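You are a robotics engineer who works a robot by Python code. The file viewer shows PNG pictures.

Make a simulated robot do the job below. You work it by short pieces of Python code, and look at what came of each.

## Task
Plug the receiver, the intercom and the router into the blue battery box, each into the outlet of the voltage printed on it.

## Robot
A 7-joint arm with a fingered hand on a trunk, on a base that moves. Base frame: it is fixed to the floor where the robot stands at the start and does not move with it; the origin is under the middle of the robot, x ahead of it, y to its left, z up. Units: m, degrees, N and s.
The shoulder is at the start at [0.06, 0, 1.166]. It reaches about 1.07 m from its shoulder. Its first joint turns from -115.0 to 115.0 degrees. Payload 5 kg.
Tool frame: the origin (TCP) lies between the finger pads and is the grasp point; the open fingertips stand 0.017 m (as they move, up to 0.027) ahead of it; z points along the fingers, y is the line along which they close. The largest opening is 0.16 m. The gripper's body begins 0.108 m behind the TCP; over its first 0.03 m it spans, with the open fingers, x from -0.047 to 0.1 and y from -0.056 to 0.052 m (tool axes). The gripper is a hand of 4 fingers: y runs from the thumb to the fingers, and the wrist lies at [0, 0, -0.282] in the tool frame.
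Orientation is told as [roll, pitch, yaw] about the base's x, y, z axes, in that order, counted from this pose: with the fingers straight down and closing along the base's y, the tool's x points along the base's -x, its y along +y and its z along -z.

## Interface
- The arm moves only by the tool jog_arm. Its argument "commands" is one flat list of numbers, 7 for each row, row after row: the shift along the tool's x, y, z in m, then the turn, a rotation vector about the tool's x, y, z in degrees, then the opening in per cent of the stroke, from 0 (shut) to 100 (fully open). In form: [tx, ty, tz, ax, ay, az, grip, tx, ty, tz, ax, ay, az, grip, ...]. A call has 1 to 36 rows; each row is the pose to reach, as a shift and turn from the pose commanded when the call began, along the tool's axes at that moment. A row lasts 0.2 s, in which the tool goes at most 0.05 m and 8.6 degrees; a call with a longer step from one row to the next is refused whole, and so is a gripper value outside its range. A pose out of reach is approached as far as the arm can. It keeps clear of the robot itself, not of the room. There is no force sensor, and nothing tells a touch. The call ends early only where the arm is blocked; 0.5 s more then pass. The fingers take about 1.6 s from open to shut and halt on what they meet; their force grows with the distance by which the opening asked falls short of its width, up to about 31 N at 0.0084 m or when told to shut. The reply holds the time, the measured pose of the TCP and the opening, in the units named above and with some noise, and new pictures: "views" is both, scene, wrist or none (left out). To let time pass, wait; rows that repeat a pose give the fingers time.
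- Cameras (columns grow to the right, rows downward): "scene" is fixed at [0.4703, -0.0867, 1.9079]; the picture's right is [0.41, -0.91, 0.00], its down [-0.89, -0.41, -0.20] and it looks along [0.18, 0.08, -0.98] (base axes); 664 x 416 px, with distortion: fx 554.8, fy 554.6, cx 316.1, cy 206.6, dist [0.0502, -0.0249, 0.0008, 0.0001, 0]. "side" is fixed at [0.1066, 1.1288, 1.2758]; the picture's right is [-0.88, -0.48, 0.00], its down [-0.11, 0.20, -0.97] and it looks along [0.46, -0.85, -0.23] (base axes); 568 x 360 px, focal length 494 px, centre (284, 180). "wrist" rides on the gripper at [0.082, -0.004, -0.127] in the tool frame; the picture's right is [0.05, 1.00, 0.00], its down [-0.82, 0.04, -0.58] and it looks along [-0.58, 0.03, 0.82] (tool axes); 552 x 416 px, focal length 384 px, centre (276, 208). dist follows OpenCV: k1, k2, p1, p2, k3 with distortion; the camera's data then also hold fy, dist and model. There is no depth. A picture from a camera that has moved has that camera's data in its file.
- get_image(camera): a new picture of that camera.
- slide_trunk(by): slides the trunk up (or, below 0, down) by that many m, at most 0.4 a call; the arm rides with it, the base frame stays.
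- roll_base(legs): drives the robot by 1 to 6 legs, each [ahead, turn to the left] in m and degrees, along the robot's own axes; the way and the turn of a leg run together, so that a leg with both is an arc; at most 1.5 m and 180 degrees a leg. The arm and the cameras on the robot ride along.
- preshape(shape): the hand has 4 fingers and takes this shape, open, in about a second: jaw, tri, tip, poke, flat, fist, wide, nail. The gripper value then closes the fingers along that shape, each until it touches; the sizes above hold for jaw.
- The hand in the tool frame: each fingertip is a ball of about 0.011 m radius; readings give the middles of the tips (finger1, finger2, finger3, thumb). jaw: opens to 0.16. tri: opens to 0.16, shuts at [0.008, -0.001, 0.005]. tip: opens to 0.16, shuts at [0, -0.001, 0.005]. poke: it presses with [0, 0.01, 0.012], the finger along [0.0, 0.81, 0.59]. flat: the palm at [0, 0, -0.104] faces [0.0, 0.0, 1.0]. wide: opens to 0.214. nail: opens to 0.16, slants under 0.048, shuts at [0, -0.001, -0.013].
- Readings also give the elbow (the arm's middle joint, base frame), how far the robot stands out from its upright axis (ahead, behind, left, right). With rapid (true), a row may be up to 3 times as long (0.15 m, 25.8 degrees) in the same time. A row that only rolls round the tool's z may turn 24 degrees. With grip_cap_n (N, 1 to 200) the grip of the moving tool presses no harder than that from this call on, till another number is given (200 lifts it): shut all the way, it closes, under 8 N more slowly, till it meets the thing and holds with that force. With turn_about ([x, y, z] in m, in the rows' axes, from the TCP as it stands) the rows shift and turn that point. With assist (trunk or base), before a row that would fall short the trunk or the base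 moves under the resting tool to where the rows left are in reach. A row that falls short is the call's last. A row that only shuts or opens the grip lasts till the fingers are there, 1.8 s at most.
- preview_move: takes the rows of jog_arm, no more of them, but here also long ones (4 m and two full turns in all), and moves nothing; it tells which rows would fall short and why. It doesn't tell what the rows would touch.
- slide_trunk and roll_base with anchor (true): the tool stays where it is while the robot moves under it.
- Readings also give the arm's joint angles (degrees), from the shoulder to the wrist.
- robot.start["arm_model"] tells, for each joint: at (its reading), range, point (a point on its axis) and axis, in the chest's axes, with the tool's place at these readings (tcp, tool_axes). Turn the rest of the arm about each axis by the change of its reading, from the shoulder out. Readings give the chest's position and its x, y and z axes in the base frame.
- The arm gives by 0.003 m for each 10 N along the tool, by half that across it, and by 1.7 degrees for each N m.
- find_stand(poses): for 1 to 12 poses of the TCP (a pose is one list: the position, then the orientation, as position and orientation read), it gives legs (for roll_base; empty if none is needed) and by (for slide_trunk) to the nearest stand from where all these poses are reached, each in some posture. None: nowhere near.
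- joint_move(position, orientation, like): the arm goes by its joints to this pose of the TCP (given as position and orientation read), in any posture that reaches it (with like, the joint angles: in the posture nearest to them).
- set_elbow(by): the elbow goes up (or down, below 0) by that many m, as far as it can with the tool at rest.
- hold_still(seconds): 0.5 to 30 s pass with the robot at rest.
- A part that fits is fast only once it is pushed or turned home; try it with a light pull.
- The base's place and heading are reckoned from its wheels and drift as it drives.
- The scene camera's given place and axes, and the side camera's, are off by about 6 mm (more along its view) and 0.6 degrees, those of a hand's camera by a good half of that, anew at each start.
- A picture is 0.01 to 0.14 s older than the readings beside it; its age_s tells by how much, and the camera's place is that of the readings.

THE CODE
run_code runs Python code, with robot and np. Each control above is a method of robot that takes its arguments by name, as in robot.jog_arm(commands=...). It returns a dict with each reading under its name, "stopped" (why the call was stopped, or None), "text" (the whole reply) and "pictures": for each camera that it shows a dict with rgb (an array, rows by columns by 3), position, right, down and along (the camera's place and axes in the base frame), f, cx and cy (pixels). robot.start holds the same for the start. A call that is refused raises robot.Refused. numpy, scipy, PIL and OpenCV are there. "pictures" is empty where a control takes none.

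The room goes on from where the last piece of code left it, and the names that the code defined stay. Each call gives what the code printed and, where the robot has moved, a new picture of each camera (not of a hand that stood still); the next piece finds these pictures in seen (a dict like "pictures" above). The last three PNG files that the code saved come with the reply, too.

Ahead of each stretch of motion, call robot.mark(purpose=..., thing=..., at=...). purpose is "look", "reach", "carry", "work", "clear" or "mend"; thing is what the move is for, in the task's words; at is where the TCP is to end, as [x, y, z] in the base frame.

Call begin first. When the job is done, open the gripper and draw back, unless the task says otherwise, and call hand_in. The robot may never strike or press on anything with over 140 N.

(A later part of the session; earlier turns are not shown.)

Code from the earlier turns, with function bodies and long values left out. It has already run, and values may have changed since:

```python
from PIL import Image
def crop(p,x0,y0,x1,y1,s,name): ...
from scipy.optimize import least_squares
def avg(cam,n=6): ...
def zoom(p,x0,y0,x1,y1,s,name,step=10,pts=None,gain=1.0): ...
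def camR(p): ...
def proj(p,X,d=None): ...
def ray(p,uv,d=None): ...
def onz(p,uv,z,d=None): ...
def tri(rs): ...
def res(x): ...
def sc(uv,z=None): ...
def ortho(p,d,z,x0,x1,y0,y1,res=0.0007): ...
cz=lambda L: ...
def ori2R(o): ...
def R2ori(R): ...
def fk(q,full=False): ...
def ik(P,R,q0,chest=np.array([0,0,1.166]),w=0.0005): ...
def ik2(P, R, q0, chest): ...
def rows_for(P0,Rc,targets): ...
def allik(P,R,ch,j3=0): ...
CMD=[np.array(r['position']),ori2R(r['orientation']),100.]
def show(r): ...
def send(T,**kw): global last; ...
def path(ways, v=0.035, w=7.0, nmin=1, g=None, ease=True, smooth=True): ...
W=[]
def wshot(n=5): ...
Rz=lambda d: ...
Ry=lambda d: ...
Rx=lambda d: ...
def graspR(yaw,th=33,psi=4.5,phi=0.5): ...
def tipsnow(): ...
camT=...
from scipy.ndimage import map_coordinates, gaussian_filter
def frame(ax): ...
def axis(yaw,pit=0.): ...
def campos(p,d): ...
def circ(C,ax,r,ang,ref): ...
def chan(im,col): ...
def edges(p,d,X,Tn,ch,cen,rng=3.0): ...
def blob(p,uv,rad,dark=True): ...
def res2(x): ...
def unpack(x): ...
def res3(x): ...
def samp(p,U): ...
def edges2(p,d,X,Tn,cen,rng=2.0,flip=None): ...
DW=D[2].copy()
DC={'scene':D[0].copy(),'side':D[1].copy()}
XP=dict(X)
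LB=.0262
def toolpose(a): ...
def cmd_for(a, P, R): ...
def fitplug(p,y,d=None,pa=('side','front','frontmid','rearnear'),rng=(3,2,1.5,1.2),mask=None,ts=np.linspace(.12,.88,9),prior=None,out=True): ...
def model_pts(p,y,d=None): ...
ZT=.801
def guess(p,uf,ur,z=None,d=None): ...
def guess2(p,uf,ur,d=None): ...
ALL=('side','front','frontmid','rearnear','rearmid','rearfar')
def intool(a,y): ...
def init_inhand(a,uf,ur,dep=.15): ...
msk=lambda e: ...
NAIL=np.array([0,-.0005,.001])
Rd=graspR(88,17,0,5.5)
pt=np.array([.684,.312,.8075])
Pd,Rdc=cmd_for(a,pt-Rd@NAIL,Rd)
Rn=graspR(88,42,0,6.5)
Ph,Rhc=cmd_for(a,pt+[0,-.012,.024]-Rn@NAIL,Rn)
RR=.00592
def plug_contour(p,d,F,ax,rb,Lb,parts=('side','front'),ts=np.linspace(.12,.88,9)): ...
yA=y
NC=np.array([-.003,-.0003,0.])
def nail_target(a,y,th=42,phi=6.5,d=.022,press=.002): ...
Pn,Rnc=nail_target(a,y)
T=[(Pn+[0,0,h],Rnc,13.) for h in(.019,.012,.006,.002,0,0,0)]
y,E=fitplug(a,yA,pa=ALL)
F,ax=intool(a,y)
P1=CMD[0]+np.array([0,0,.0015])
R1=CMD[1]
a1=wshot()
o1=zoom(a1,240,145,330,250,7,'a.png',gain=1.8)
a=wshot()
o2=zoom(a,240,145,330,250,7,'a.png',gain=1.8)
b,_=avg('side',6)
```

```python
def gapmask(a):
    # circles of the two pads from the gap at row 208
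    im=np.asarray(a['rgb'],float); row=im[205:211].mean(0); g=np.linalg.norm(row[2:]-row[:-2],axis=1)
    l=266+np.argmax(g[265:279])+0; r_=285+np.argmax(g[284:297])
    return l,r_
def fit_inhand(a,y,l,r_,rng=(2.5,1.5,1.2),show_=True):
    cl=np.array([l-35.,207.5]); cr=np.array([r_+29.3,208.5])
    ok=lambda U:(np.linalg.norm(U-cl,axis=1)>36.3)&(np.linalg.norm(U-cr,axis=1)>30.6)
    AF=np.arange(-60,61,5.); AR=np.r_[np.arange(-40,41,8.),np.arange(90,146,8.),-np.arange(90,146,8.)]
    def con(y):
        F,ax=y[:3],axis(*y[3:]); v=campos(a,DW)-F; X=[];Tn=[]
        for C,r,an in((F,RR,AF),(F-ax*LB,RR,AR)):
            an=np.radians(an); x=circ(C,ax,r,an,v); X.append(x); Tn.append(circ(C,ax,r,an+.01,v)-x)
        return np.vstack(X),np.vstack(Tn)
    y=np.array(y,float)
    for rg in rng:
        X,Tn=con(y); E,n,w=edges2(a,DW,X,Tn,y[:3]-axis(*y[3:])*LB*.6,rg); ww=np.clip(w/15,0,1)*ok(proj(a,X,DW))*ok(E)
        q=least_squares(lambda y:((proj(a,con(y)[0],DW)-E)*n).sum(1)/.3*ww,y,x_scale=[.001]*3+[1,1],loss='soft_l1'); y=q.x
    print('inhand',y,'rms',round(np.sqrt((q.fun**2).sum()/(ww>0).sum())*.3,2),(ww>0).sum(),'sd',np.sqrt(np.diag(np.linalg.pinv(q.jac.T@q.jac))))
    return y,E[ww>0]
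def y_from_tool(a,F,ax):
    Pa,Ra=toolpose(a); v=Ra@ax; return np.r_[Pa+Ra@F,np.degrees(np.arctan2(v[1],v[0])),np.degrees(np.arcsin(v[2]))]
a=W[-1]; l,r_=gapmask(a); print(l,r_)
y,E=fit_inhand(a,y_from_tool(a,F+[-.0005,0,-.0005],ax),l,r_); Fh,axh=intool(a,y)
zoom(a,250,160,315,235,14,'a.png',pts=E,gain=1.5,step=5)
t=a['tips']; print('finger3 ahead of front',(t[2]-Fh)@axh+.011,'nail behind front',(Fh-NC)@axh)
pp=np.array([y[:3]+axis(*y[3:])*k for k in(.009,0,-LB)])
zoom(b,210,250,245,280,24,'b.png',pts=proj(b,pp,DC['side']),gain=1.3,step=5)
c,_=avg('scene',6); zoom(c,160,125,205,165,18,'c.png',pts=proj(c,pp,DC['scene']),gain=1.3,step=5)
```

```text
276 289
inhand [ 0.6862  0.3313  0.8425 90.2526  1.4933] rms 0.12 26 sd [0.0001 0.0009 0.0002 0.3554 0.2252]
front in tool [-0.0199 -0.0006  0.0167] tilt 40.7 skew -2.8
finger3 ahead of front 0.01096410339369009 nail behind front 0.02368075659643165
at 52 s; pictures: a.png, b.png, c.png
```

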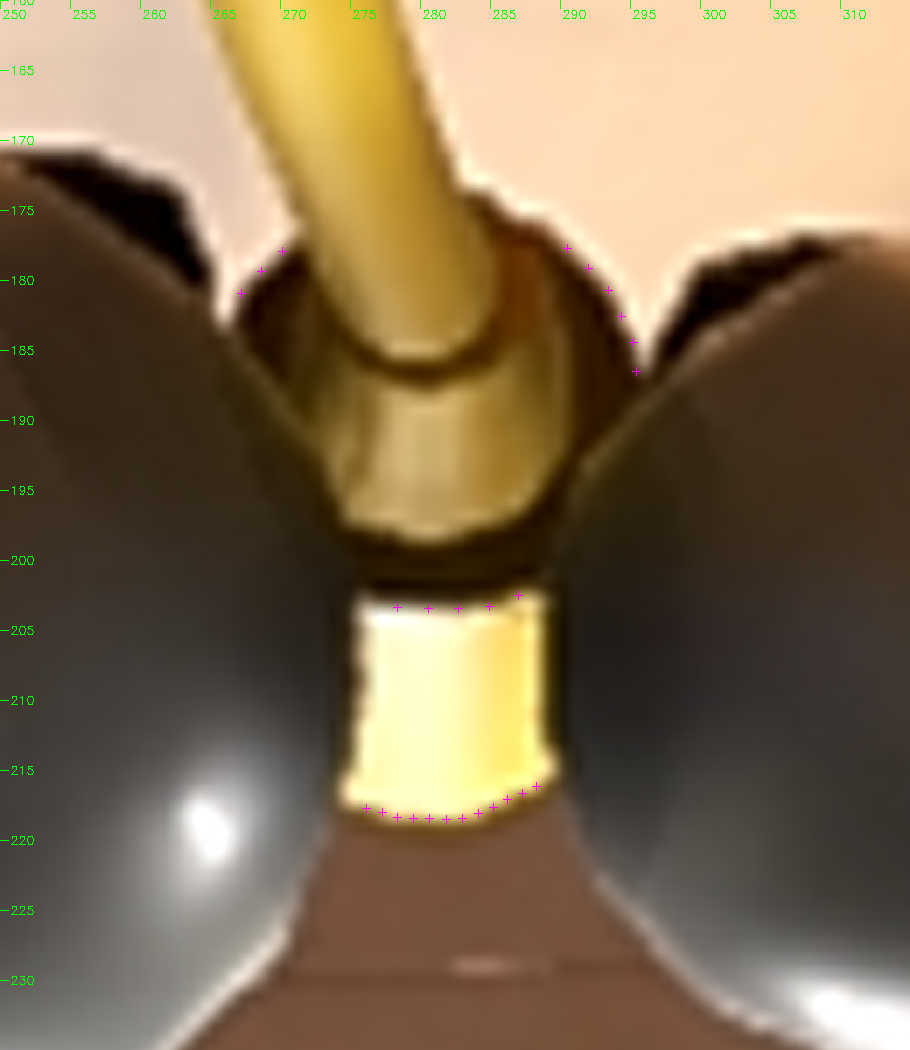

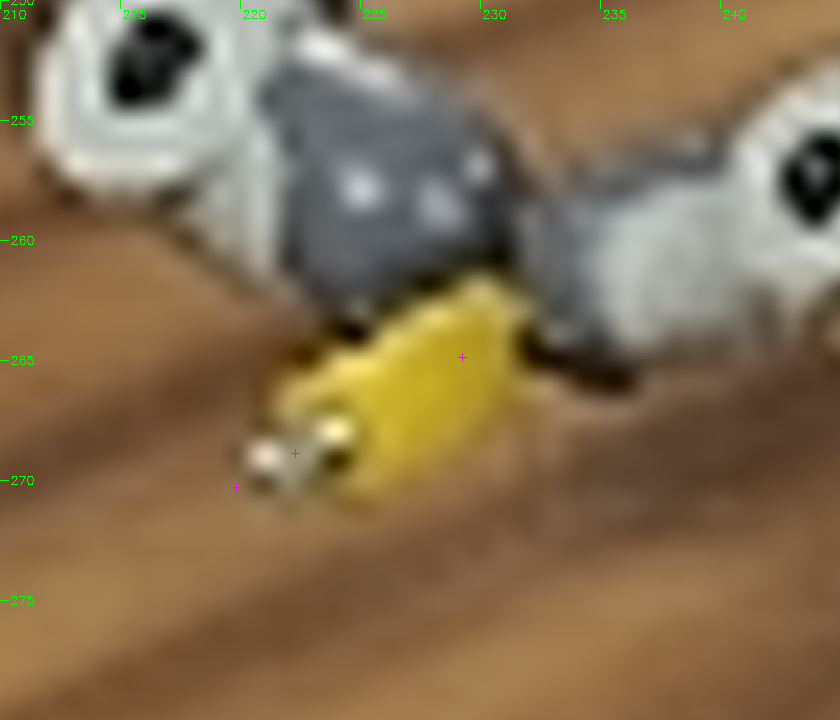

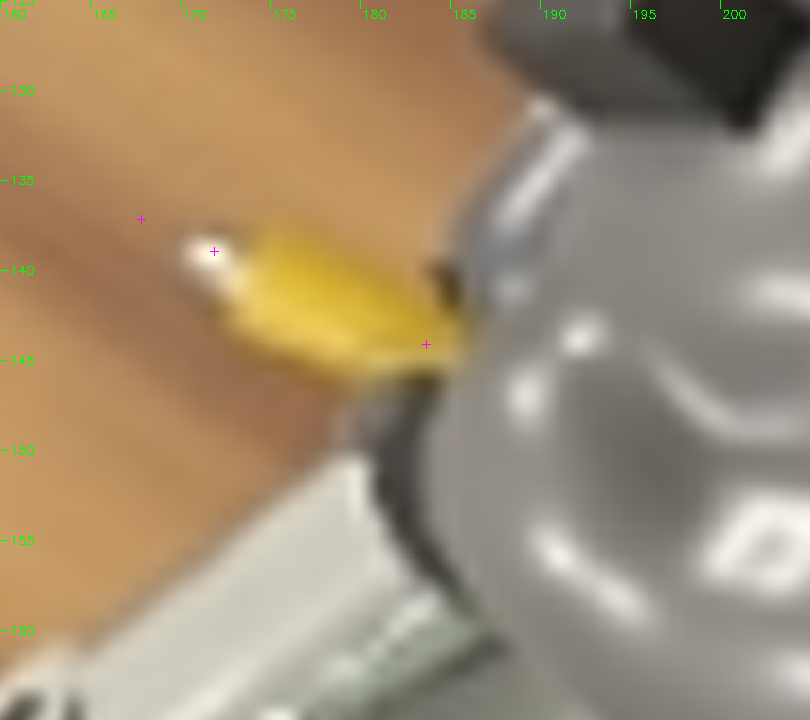

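```python
YAWS=-7.55; NN=axis(YAWS); LL=np.array([-NN[1],NN[0],0]); UP=np.array([0,0,1.]); LP=.009
Fh=Fh-axh*.002
def pose_for(Fw,axw,phi,Fh,axh):
    # tool pose that puts the held plug's front at Fw along axw, the pinch line rolled by phi
    yh=np.array([0,1.,0]); yh=yh-axh*(yh@axh); yh/=np.linalg.norm(yh)
    ax,l,u=frame(axw); yw=l*np.cos(np.radians(phi))+u*np.sin(np.radians(phi))
    R=np.c_[ax,yw,np.cross(ax,yw)]@np.c_[axh,yh,np.cross(axh,yh)].T
    return Fw-R@Fh,R
a=W[-1]
P1_,R1_=cmd_for(a,*pose_for(np.array([.745,.265,.875]),axis(45),6,Fh,axh))
P2_,R2_=cmd_for(a,*pose_for(XP['b12']-NN*.075+UP*.045,NN,4,Fh,axh))
T=path([(P1_,R1_),(P2_,R2_)],v=.025,w=6); T+=[T[-1]]*2
print(len(T),robot.preview_move(commands=rows_for(CMD[0],CMD[1],T))['text'])
r=send(T)
a=wshot(); zoom(a,100,60,460,330,4,'a.png',gain=1.3,pts=proj(a,np.array([XP[n] for n in('b19','b12','b9')]),DW))
```

```text
20 every row is in reach
fingertips at the last pose, as now bent (base frame): [[0.755, 0.252, 0.875], [0.755, 0.149, 0.893], [0.8, 0.241, 0.914], [0.749, 0.122, 0.892]]
t 56.1 pos [0.7602, 0.1372, 0.8828] ori [5.7, -40.6, -13.9] w 0.0015 stopped None
 tips [[0.0294, 0.1069, -0.0013], [0.0003, 0.0109, -0.0105], [-0.0295, 0.1072, -0.002], [0.0004, -0.0159, -0.0127]]
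 q [-35.7, 47.9, -24.2, 103.8, 15.8, -6.9, -66.0] elbow [0.3192, 0.1694, 1.3978] chest [0.0003, -0.0001, 1.1654]
at 56 s; pictures: scene, wrist, side, a.png
```

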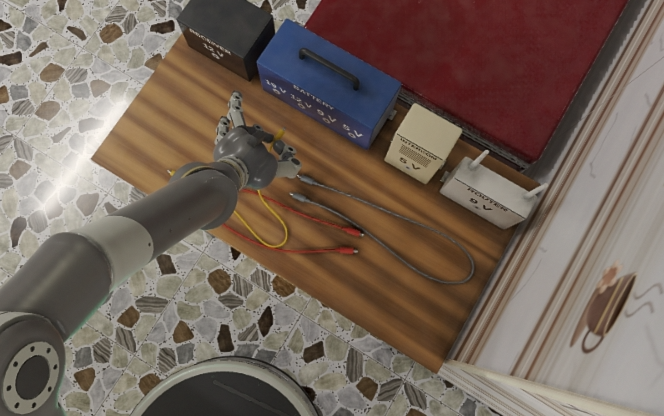

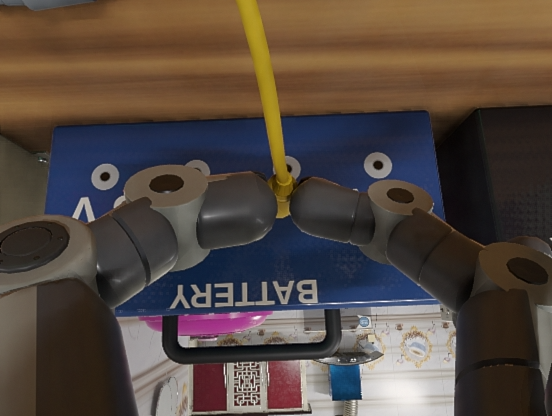

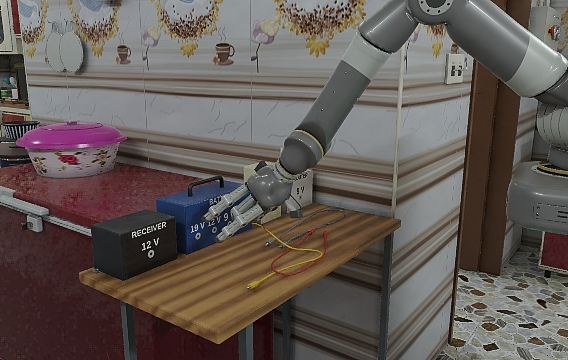

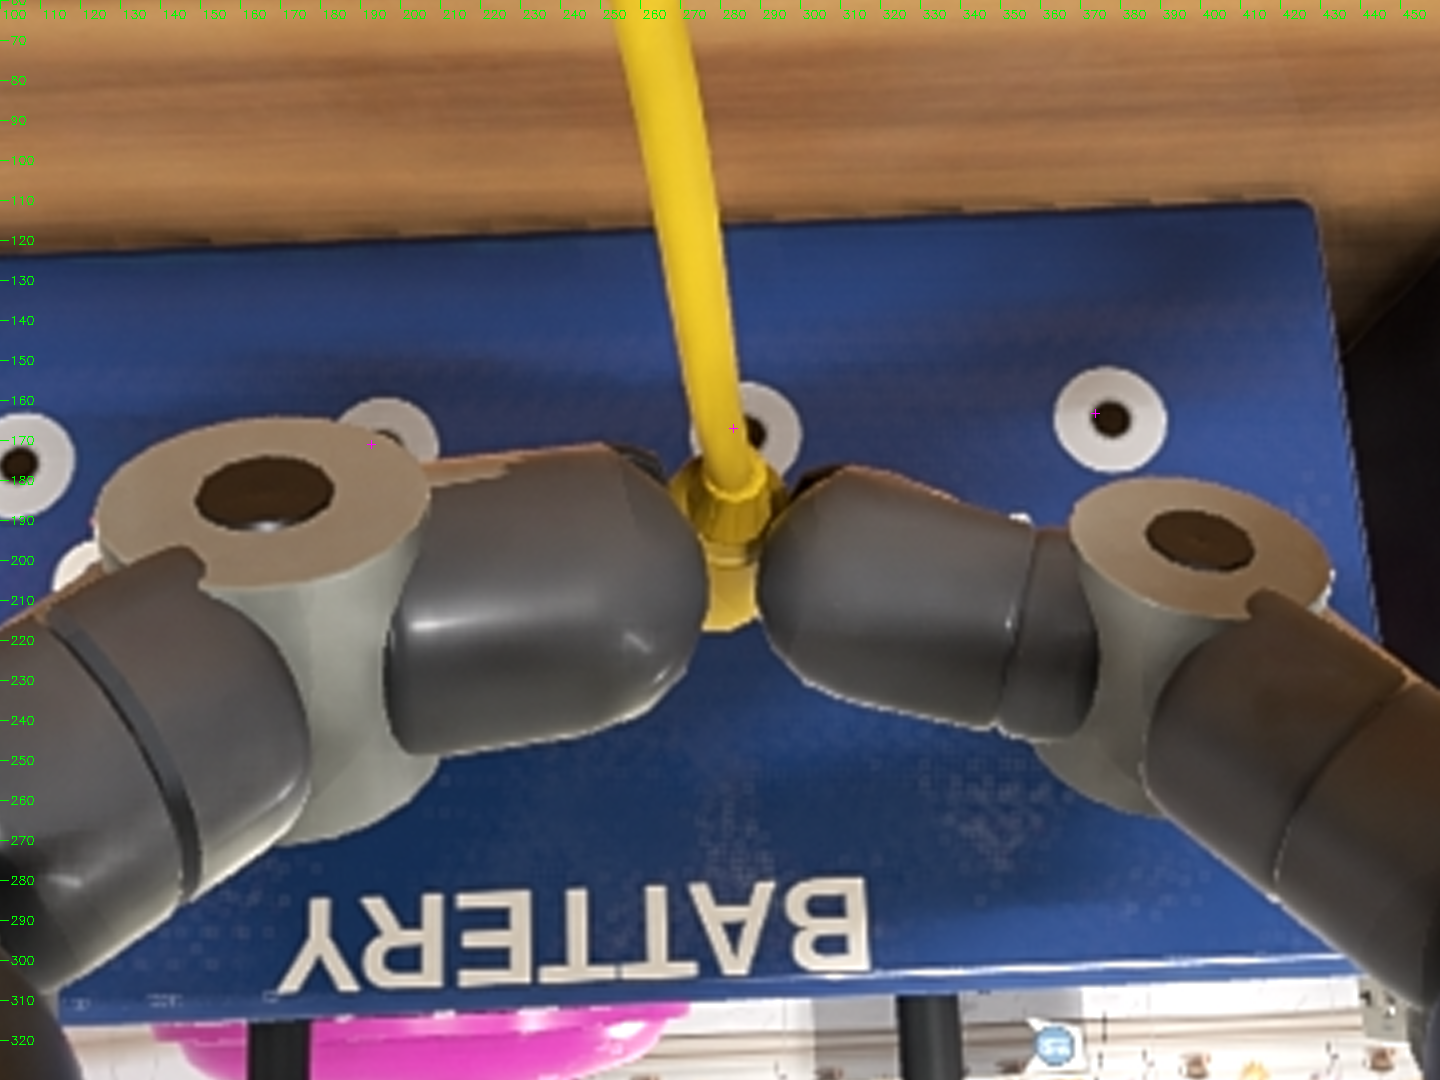

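```python
RRING=.0092
def fit_ring(p,C,rad=RRING,d=None,rng=(5,2,1.5),okf=None,yaw=None,free_r=True,minw=40):
    d=DW if d is None else d; yaw=YAWS if yaw is None else yaw; n_=axis(yaw); l_=np.array([-n_[1],n_[0],0])
    an=np.radians(np.arange(0,360,8.)); z=np.array([0,0,rad])
    con=lambda z:C+z[0]*l_+z[1]*UP+(z[2] if free_r else rad)*(np.outer(np.cos(an),l_)+np.outer(np.sin(an),UP))
    Tn=np.outer(-np.sin(an),l_)+np.outer(np.cos(an),UP)
    for rg in rng:
        E,n,w=edges2(p,d,con(z),Tn,C+z[0]*l_+z[1]*UP,rg); ww=(w>minw)*1.
        if okf is not None: ww=ww*okf(E)
        q=least_squares(lambda z:np.r_[((proj(p,con(z),d)-E)*n).sum(1)/.15*ww,(z[2]-rad)/.002],z,x_scale=.001,loss='cauchy'); z=q.x
    Cn=C+z[0]*l_+z[1]*UP; good=(ww>0)&(np.abs(q.fun[:-1])<3)
    return Cn,z[2],proj(p,Cn,d)[0],E[good]
a=W[-1]; res_={}; allE=[]
for n,u in(('b19',(377.5,164.8)),('b12',(286.3,168.3)),('b9',(196,172)),('b5',(105,176))):
    c,v=ray(a,u,DW); C=c+v*((XP[n]-c)@NN)/(v@NN)
    okf={'b12':lambda E:((E[:,0]>284)&(E[:,1]<176)),'b9':lambda E:(E[:,1]<164)|((E[:,0]>203)&(E[:,1]<173))}.get(n)
    Cn,rr,uv,E=fit_ring(a,C,rng=(2,1.5),okf=okf,free_r=okf is None); res_[n]=Cn; allE.append(E); print(n,Cn,round(rr,5),uv,len(E))
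print('spacing',np.linalg.norm(res_['b19']-res_['b5'])/3)
Ch,rh,uv,E=fit_ring(a,res_['b19'],rad=.003,rng=(1.5,1.2)); print('hole',Ch,rh,uv); allE.append(E)
l,r_=gapmask(a); print(l,r_)
y,E=fit_inhand(a,y_from_tool(a,Fh+[.0005,0,.0005],axh),l,r_); Fh2,axh2=intool(a,y)
zoom(a,250,145,400,235,9,'a.png',pts=np.vstack(allE+[E]),gain=1.5,step=5)
```

```text
b19 [0.8675 0.1863 0.8402] 0.00921 [377.488  164.7795] 45
b12 [0.8595 0.1262 0.8401] 0.0092 [286.3019 168.5467] 16
b9 [0.8518 0.0662 0.84  ] 0.0092 [195.5558 172.321 ] 18
b5 [0.8441 0.0059 0.8399] 0.00923 [104.6911 176.2116] 45
spacing 0.060635710744935796
hole [0.8675 0.1864 0.8402] 0.003151084135501525 [377.7117 164.7568]
277 289
inhand [ 0.7849  0.1298  0.8837 -9.927   1.205 ] rms 0.34 26 sd [0.0012 0.0002 0.0003 0.4325 0.3542]
front in tool [-0.0195 -0.0012  0.0167] tilt 39.5 skew -0.4
at 56 s; pictures: a.png
```

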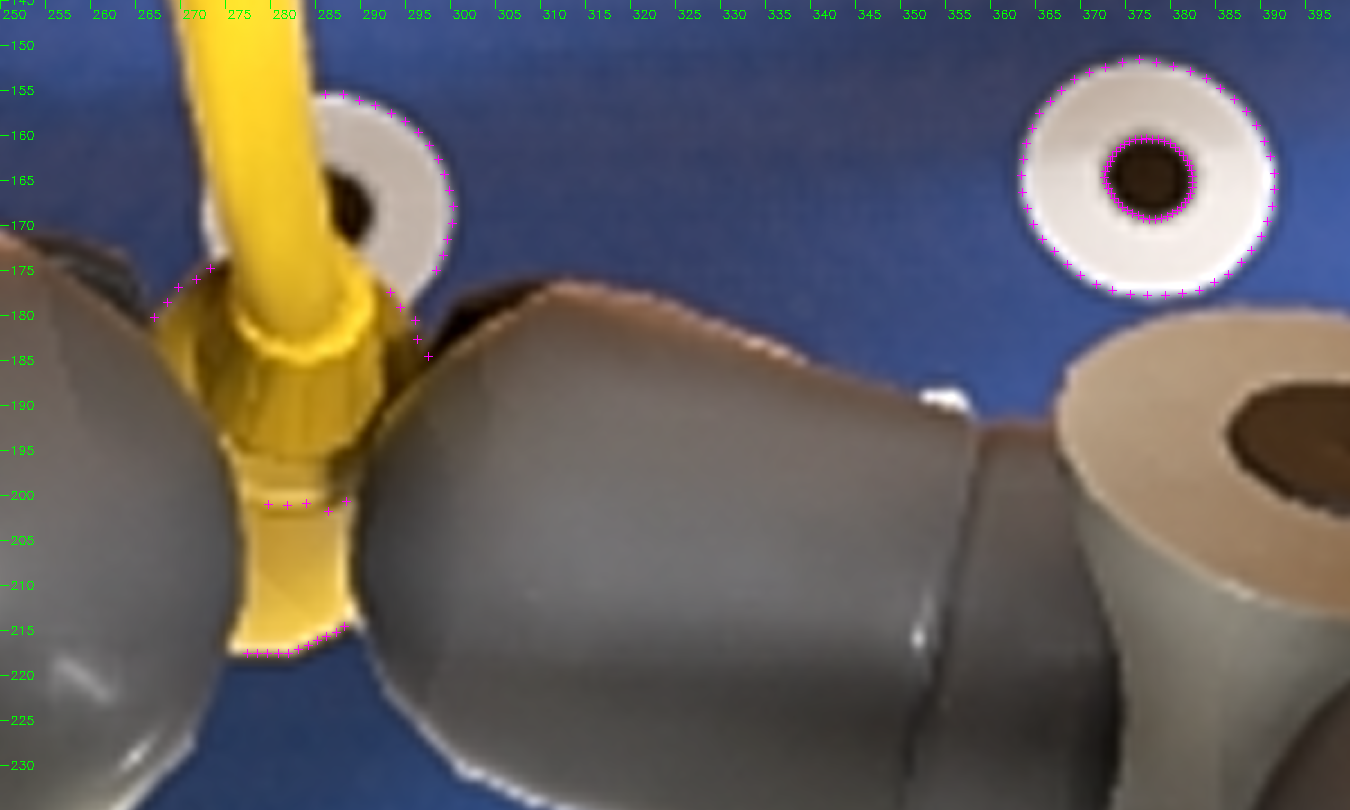

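```python
SK={}
c=campos(a,DW)
for n in res_: SK[n]=c+(res_[n]-c)*(.0602/.060636)
print(SK)
def tool_ax(tilt,skew): 
    t,s=np.radians(tilt),np.radians(skew); return np.array([-np.cos(t)*np.cos(s),-np.sin(s),np.sin(t)*np.cos(s)])
axh=tool_ax(39.5,-1); cT=campos(camT,DW); Fh=cT+(Fh2-cT)*(1-.0015/np.linalg.norm(Fh2-cT))
P2_,R2_=cmd_for(a,*pose_for(SK['b12']-NN*.024-UP*.006,NN,3,Fh,axh))
T=path([(P2_,R2_)],v=.018); T+=[T[-1]]*2
r=send(T)
a=wshot(); zoom(a,200,160,370,310,7,'a.png',gain=1.3,pts=proj(a,np.array([SK['b12']]),DW))
t=a['tips']; Pa,Ra=toolpose(a); f3=Pa+Ra@t[2]-SK['b12']; print('finger3 rel socket',f3@NN,f3@LL,f3[2])
```

```text
{'b19': array([0.8657, 0.186 , 0.8408]), 'b12': array([0.8578, 0.1264, 0.8407]), 'b9': array([0.8501, 0.0668, 0.8406]), 'b5': array([0.8425, 0.0069, 0.8405])}
t 57.7 pos [0.8106, 0.1354, 0.8354] ori [4.0, -39.6, -11.3] w 0.0015 stopped None
 tips [[0.0293, 0.1088, -0.0038], [0.0003, 0.0109, -0.0105], [-0.0306, 0.1085, -0.0036], [0.0004, -0.0159, -0.0127]]
 q [-30.0, 57.2, -21.0, 91.4, 12.6, -3.2, -67.2] elbow [0.3662, 0.1591, 1.3446] chest [0.0002, 0.0, 1.1654]
finger3 rel socket -0.02530984924914551 0.10902603334490175 0.022892394614740907
at 58 s; pictures: scene, wrist, side, a.png
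```

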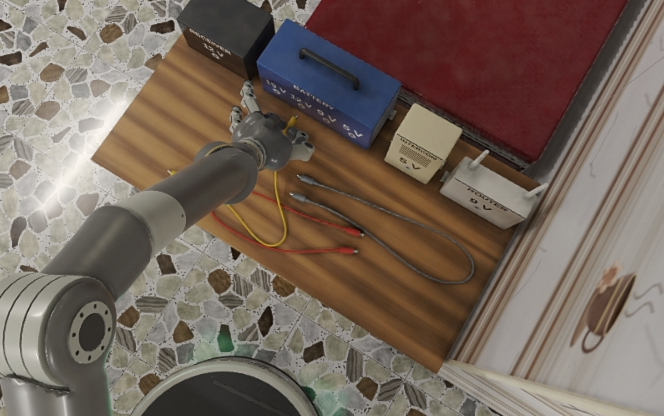

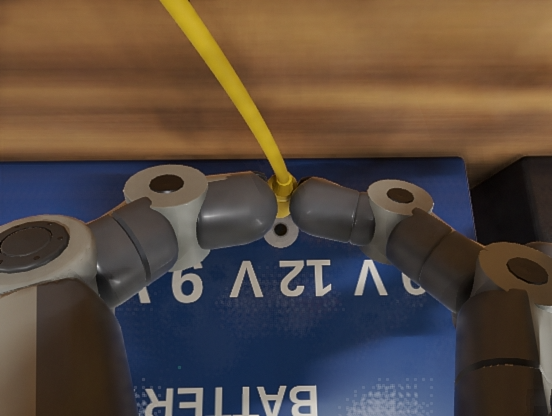

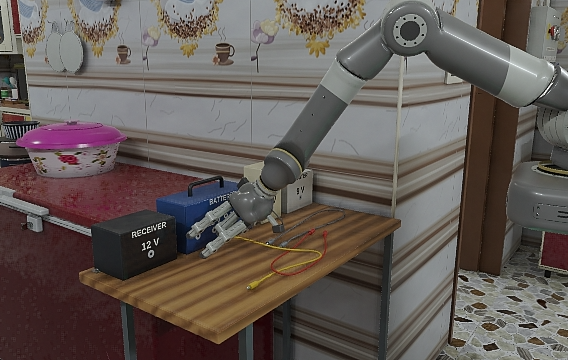

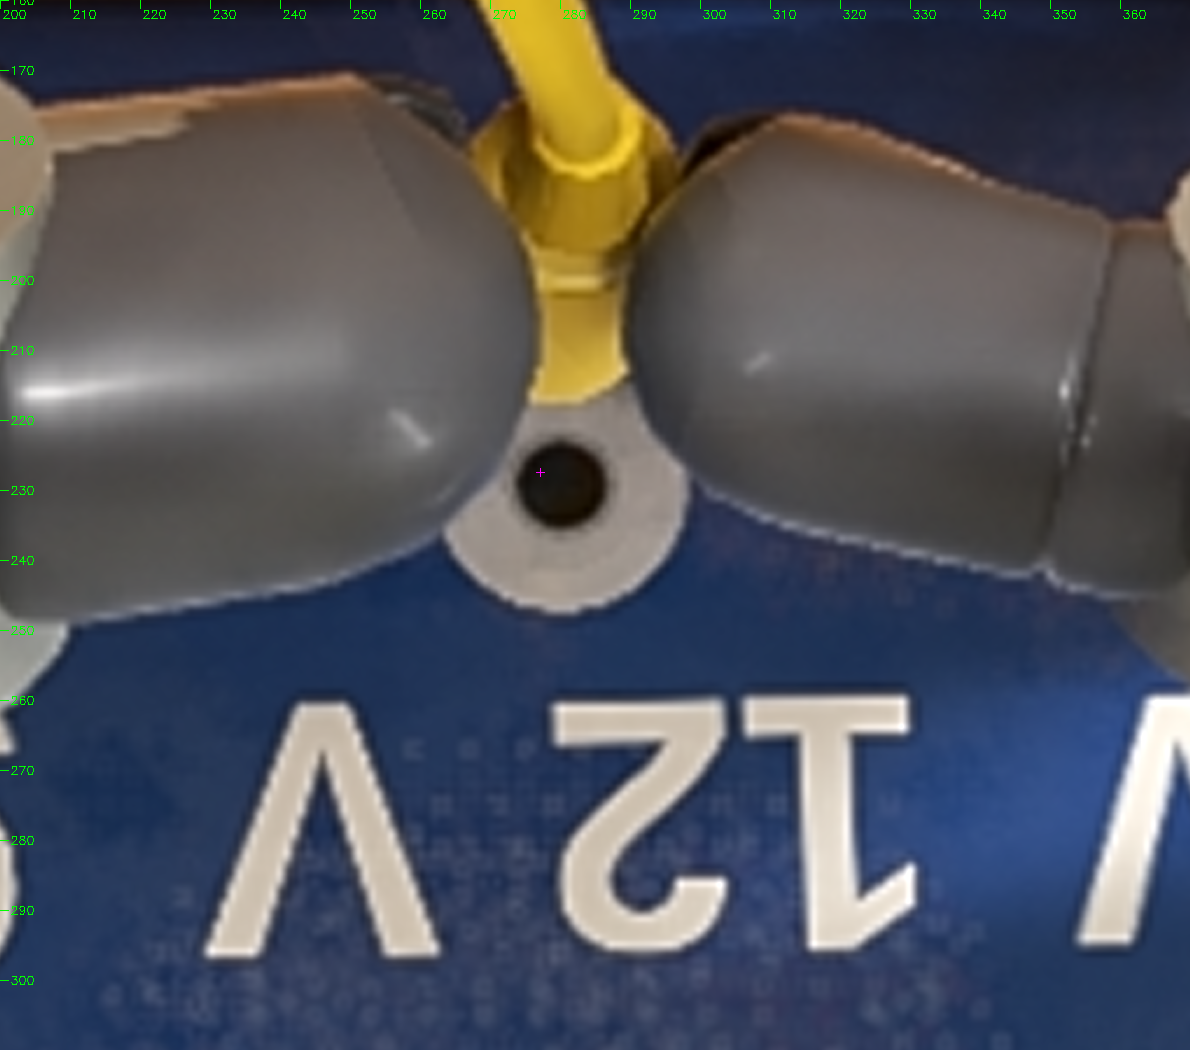

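```python
def on_face(p,uv,C):
    c,v=ray(p,uv,DW); return c+v*((C-c)@NN)/(v@NN)
def gray(p,sig=.8): return gaussian_filter(np.asarray(p['rgb'],float)[...,:2].mean(2),sig)
def make_ref(p,C,box):
    uu,vv=np.meshgrid(np.arange(box[0],box[2],1.),np.arange(box[1],box[3],1.)); U=np.c_[uu.ravel(),vv.ravel()]
    X=np.array([on_face(p,u,C) for u in U])-C
    return dict(X=X,I={s:map_coordinates(gray(p,s),[U[:,1],U[:,0]],order=1) for s in(2.5,.8)})
def track(p,ref,C0,vmin=246):
    C=np.array(C0,float); B=np.c_[NN,LL,UP]
    for s in(2.5,.8):
        G=gray(p,s); U=proj(p,ref['X']+C,DW); m=(U[:,1]>vmin+(4 if s>1 else 0))&(U[:,1]<412)&(U[:,0]>205)&(U[:,0]<365)
        X=ref['X'][m]; I=ref['I'][s][m]
        def f(z):
            U=proj(p,X+C+B@z[:3]*1e-3,DW); return map_coordinates(G,[U[:,1],U[:,0]],order=1)*z[3]+z[4]-I
        q=least_squares(f,[0,0,0,1,0],diff_step=None,x_scale=[1,1,1,.1,10],loss='soft_l1',f_scale=8,jac='3-point'); C=C+B@q.x[:3]*1e-3
    return C,np.sqrt(np.mean(q.fun**2)),m.sum()
def rel(a,C,Fh,axh):
    Pa,Ra=toolpose(a); F=Pa+Ra@Fh; ax=Ra@axh; tip=F+ax*(LP-.0025); B=np.c_[NN,LL,UP]
    f3=Pa+Ra@a['tips'][2]-C
    print('front',((F-C)@B*1e3).round(1),'pin ball',((tip-C)@B*1e3).round(2),'yaw,pitch',np.degrees([np.arcsin(ax@LL),np.arcsin(ax[2])]).round(1),'finger3',(f3@B*1e3).round(0))
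    return F,ax
a=W[-1]
Cn,rr,uv,E=fit_ring(a,on_face(a,(280.2,229.2),SK['b12']),rad=.0031,rng=(1.5,1.2),minw=15); print(Cn,rr,uv)
Cn2,rr,uv,E2=fit_ring(a,Cn,rng=(1.5,1.2),okf=lambda E:E[:,1]>234+(E[:,0]<280)*4); print(Cn2,rr,uv)
C=Cn; REF=make_ref(a,C,(222,254,338,302))
l,r_=gapmask(a); y,E=fit_inhand(a,y_from_tool(a,Fh2,axh),l,r_); intool(a,y)
rel(a,C,Fh,axh)
Pq,Rq=cmd_for(a,*pose_for(C-NN*.0115,NN,3,Fh,axh))
T=[(CMD[0]+(Pq-CMD[0])*k,Rq,0.) for k in(.45,.85,1,1,1)]
r=send(T)
a=wshot(); C,e,n=track(a,REF,C); print(C,e,n); rel(a,C,Fh,axh)
zoom(a,200,160,370,310,7,'a.png',gain=1.3,pts=proj(a,np.array([C]),DW))
```

```text
[0.858  0.1279 0.8417] 0.003158323642695187 [280.2117 229.2758]
[0.858  0.1278 0.8416] 0.009147121472842967 [279.9887 229.1964]
inhand [ 0.833   0.1301  0.8357 -8.5092  0.0503] rms 0.14 26 sd [0.0008 0.0002 0.0002 0.3838 0.2408]
front in tool [-0.0182 -0.0013  0.015 ] tilt 39.6 skew -0.2
front [-24.4  -0.9  -6. ] pin ball [-17.89  -0.96  -6.02] yaw,pitch [-0.1  0.2] finger3 [-25. 108.  22.]
t 58.9 pos [0.8221, 0.1353, 0.8396] ori [3.8, -39.2, -11.0] w 0.0015 stopped None
 tips [[0.0293, 0.1088, -0.0038], [0.0003, 0.0109, -0.0105], [-0.0306, 0.1085, -0.0036], [0.0004, -0.0159, -0.0127]]
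 q [-29.5, 57.8, -21.2, 88.4, 11.4, -0.1, -68.0] elbow [0.3676, 0.1575, 1.3407] chest [0.0003, -0.0001, 1.1654]
[0.8591 0.1271 0.8407] 7.197882975849703 4756
front [-11.8   1.3  -0.8] pin ball [-5.27  1.25 -0.87] yaw,pitch [-0.2 -0.2] finger3 [-12. 110.  27.]
at 59 s; pictures: scene, wrist, side, a.png
```

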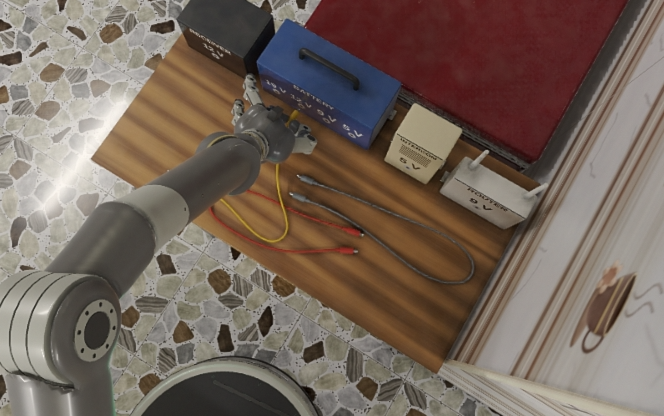

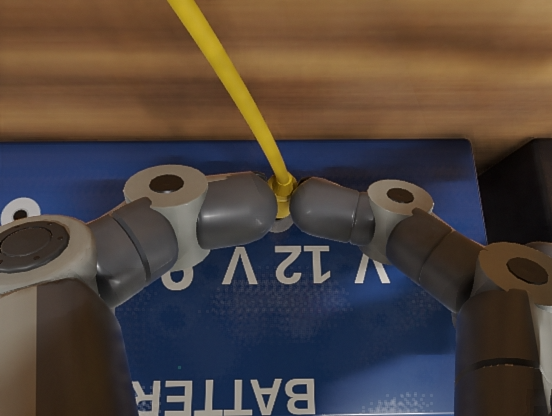

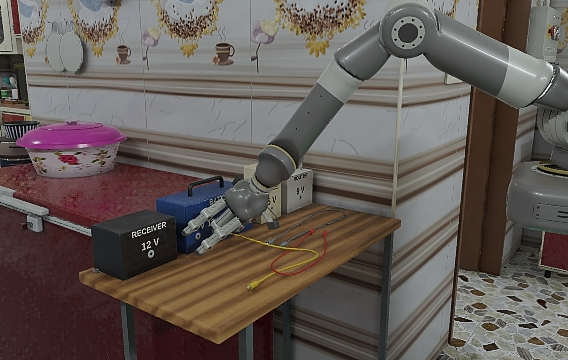

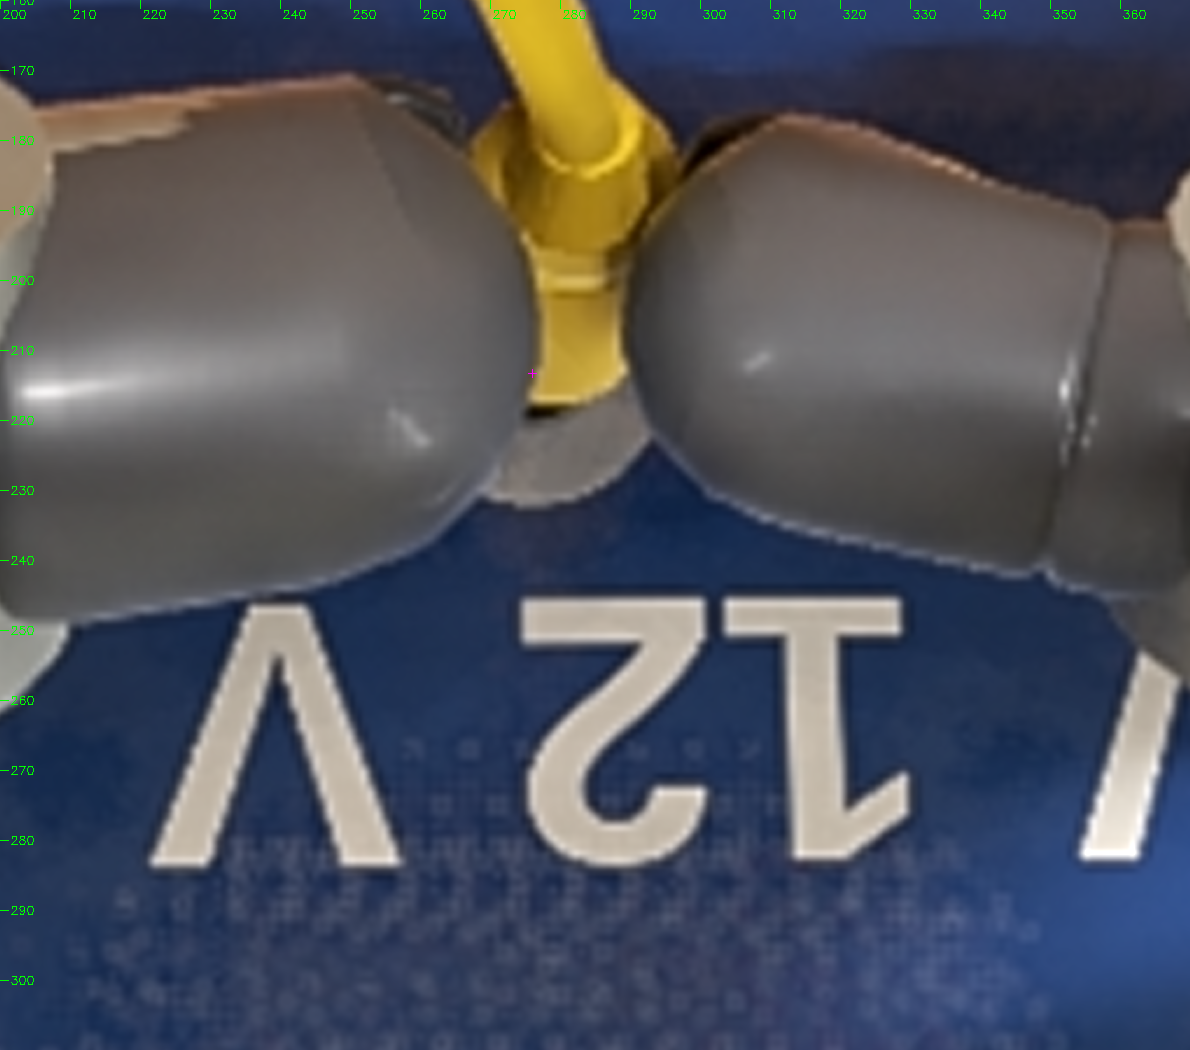

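```python
def step(dn,dl,du,n=2,hold=2,R=None,g=None,**kw):
    P=CMD[0]+(NN*dn+LL*dl+UP*du)*1e-3; R=CMD[1] if R is None else R; g=CMD[2] if g is None else g
    T=[(CMD[0]+(P-CMD[0])*(i+1)/n,R,g) for i in range(n)]+[(P,R,g)]*hold
    return send(T,**kw)
def look(fit=True,name='a.png',box=(220,160,350,290),s=8):
    global C,a
    a=wshot(); C,e,n=track(a,REF,C); print('track',C,round(e,1),n); rel(a,C,Fh,axh); E=np.zeros((0,2))
    if fit:
        l,r_=gapmask(a); y,E=fit_inhand(a,y_from_tool(a,Fh,axh),l,r_); intool(a,y)
    zoom(a,*box,s,name,gain=1.5,pts=np.vstack([E,proj(a,np.array([C]),DW)]))
step(2.0,-1.25,.87,n=1); look()
```

```text
t 59.6 pos [0.8257, 0.1345, 0.8411] ori [3.8, -39.2, -11.0] w 0.0015 stopped None
 tips [[0.0293, 0.1088, -0.0038], [0.0003, 0.0109, -0.0105], [-0.0306, 0.1085, -0.0036], [0.0004, -0.0159, -0.0127]]
 q [-29.2, 57.8, -21.1, 88.1, 11.2, 0.2, -68.2] elbow [0.3722, 0.158, 1.3387] chest [0.0003, -0.0001, 1.1654]
track [0.8581 0.1266 0.8412] 7.2 4408
front [-9.8  0.3  0.3] pin ball [-3.29  0.23  0.25] yaw,pitch [-0.1 -0.3] finger3 [-10. 109.  28.]
inhand [ 0.8479  0.1284  0.8415 -7.852  -0.4745] rms 0.3 27 sd [0.0008 0.0002 0.0002 0.3896 0.2233]
front in tool [-0.0183 -0.001   0.0151] tilt 39.7 skew -0.8
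at 60 s; pictures: scene, wrist, side, a.png
```

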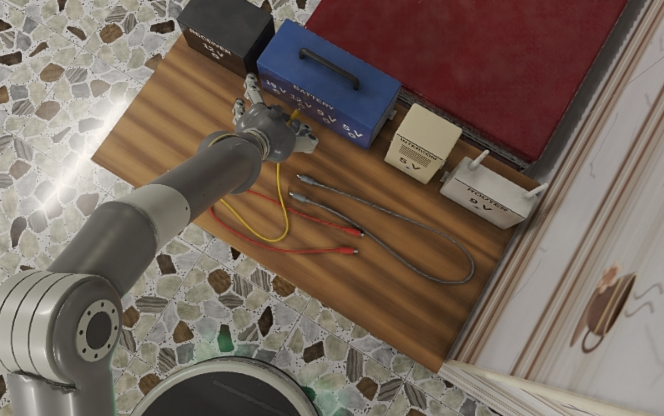

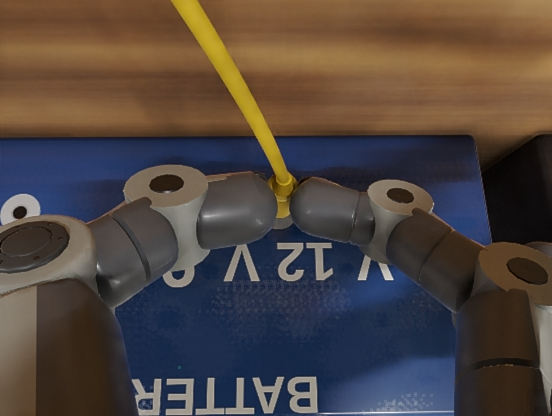

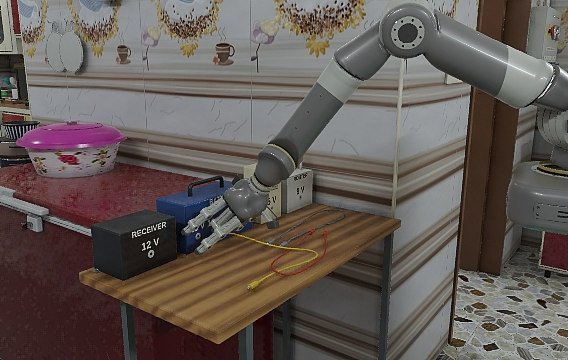

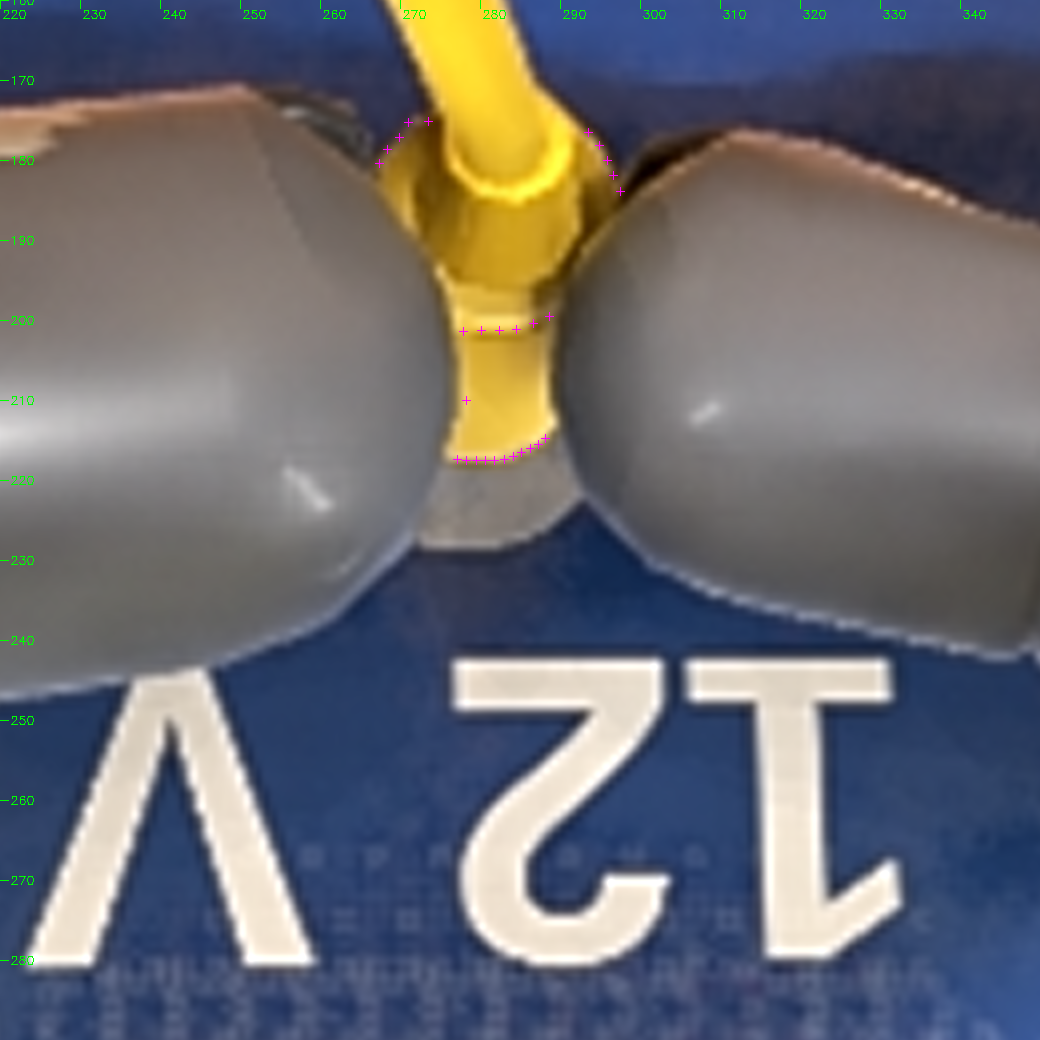

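```python
robot.mark(purpose='work',thing='yellow lead plug into the battery 12 V outlet',at=[0.836,0.133,0.841])
step(5.5,-.2,-.2,n=3); look()
```

```text
t 60.7 pos [0.8298, 0.1329, 0.8408] ori [3.8, -39.2, -11.0] w 0.0017 stopped None
 tips [[0.0293, 0.1088, -0.0038], [0.0003, 0.0109, -0.0105], [-0.0306, 0.1085, -0.0036], [0.0004, -0.0159, -0.0138]]
 q [-28.8, 58.2, -20.9, 87.1, 10.9, 0.9, -68.4] elbow [0.3699, 0.1545, 1.3381] chest [0.0002, -0.0001, 1.1654]
track [0.8584 0.1262 0.8407] 7.7 4060
front [-4.8  0.2  1. ] pin ball [1.74 0.15 1.  ] yaw,pitch [-0.1 -0.3] finger3 [ -5. 109.  29.]
inhand [ 0.854   0.1271  0.8405 -8.3399 -2.082 ] rms 0.28 25 sd [0.0007 0.0002 0.0002 0.5129 0.242 ]
front in tool [-0.0181 -0.0011  0.0167] tilt 41.3 skew -0.3
at 61 s; pictures: scene, wrist, side, a.png
```

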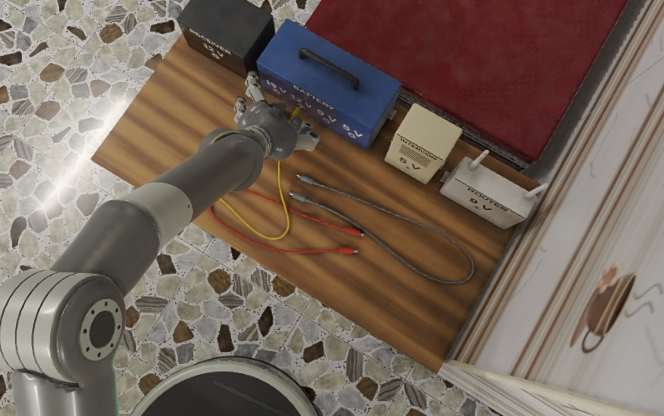

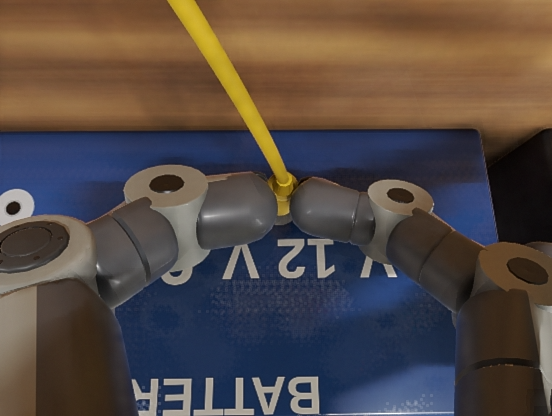

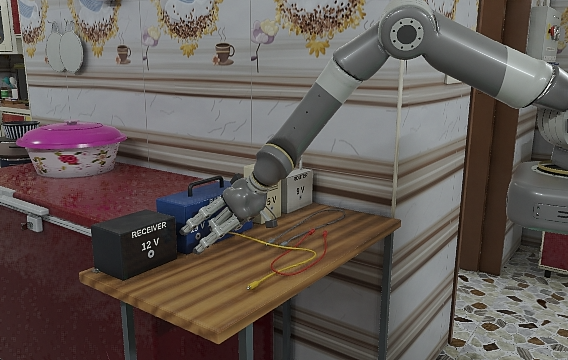

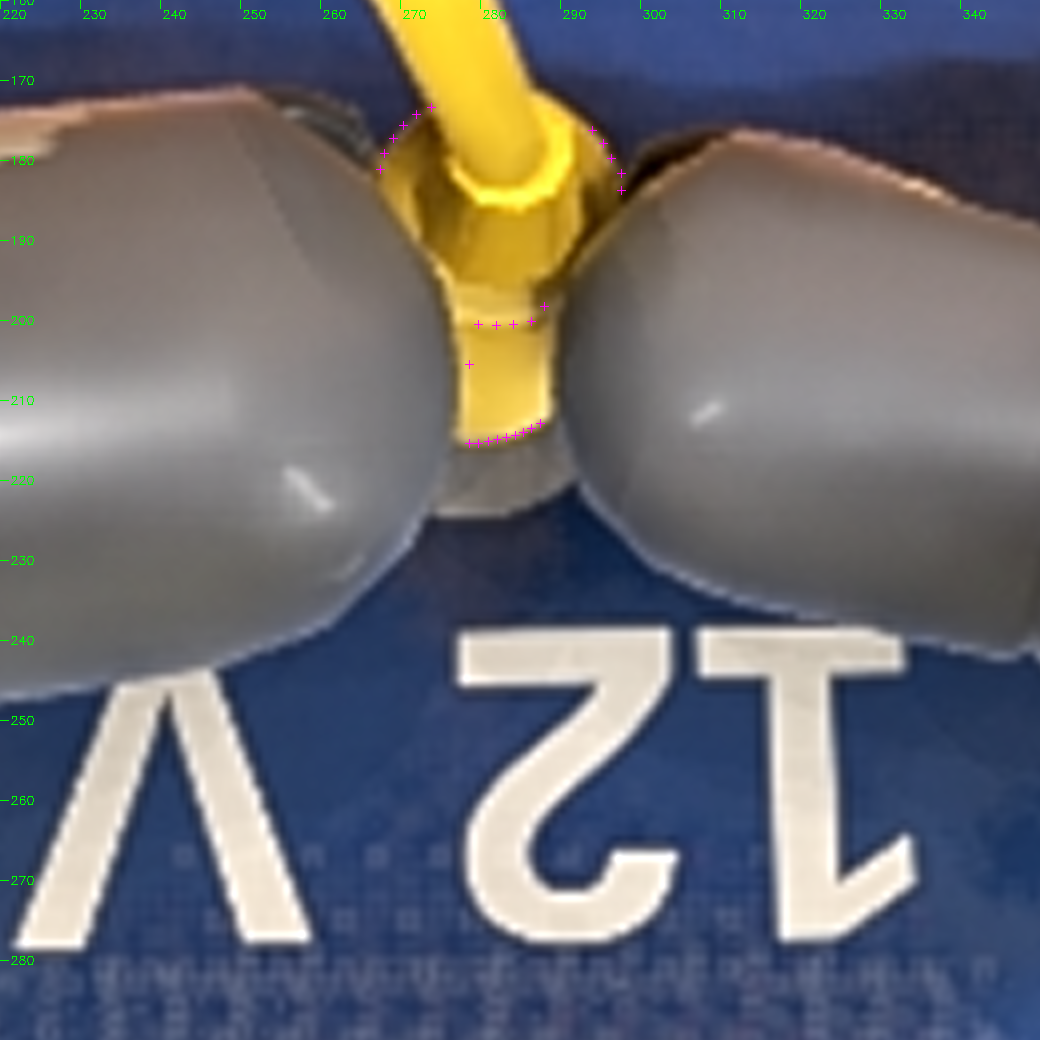

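```python
step(5.5,-.1,-1.2,n=3); look()
c,_=avg('scene',6); zoom(c,270,85,325,140,16,'b.png',gain=1.3,step=5)
```

```text
t 62.2 pos [0.8366, 0.132, 0.8398] ori [3.7, -39.3, -10.8] w 0.0018 stopped None
 tips [[0.03, 0.1065, -0.0014], [-0.0006, 0.0094, -0.011], [-0.0298, 0.1097, -0.0035], [-0.0001, -0.0173, -0.0129]]
 q [-28.1, 58.7, -20.6, 85.9, 10.5, 1.3, -68.7] elbow [0.3739, 0.152, 1.3355] chest [0.0001, 0.0, 1.1654]
track [0.8582 0.1273 0.841 ] 7.8 4099
front [ 0.9  0.1 -0.2] pin ball [ 7.37  0.07 -0.2 ] yaw,pitch [ 0.1 -0.2] finger3 [ -1. 110.  27.]
inhand [ 0.8574  0.1275  0.8392 -9.0278 -6.5187] rms 0.32 22 sd [0.0022 0.0003 0.0006 0.6078 0.5906]
front in tool [-0.0163 -0.0014  0.0157] tilt 45.8 skew 0.9
at 62 s; pictures: scene, wrist, side, a.png, b.png
```

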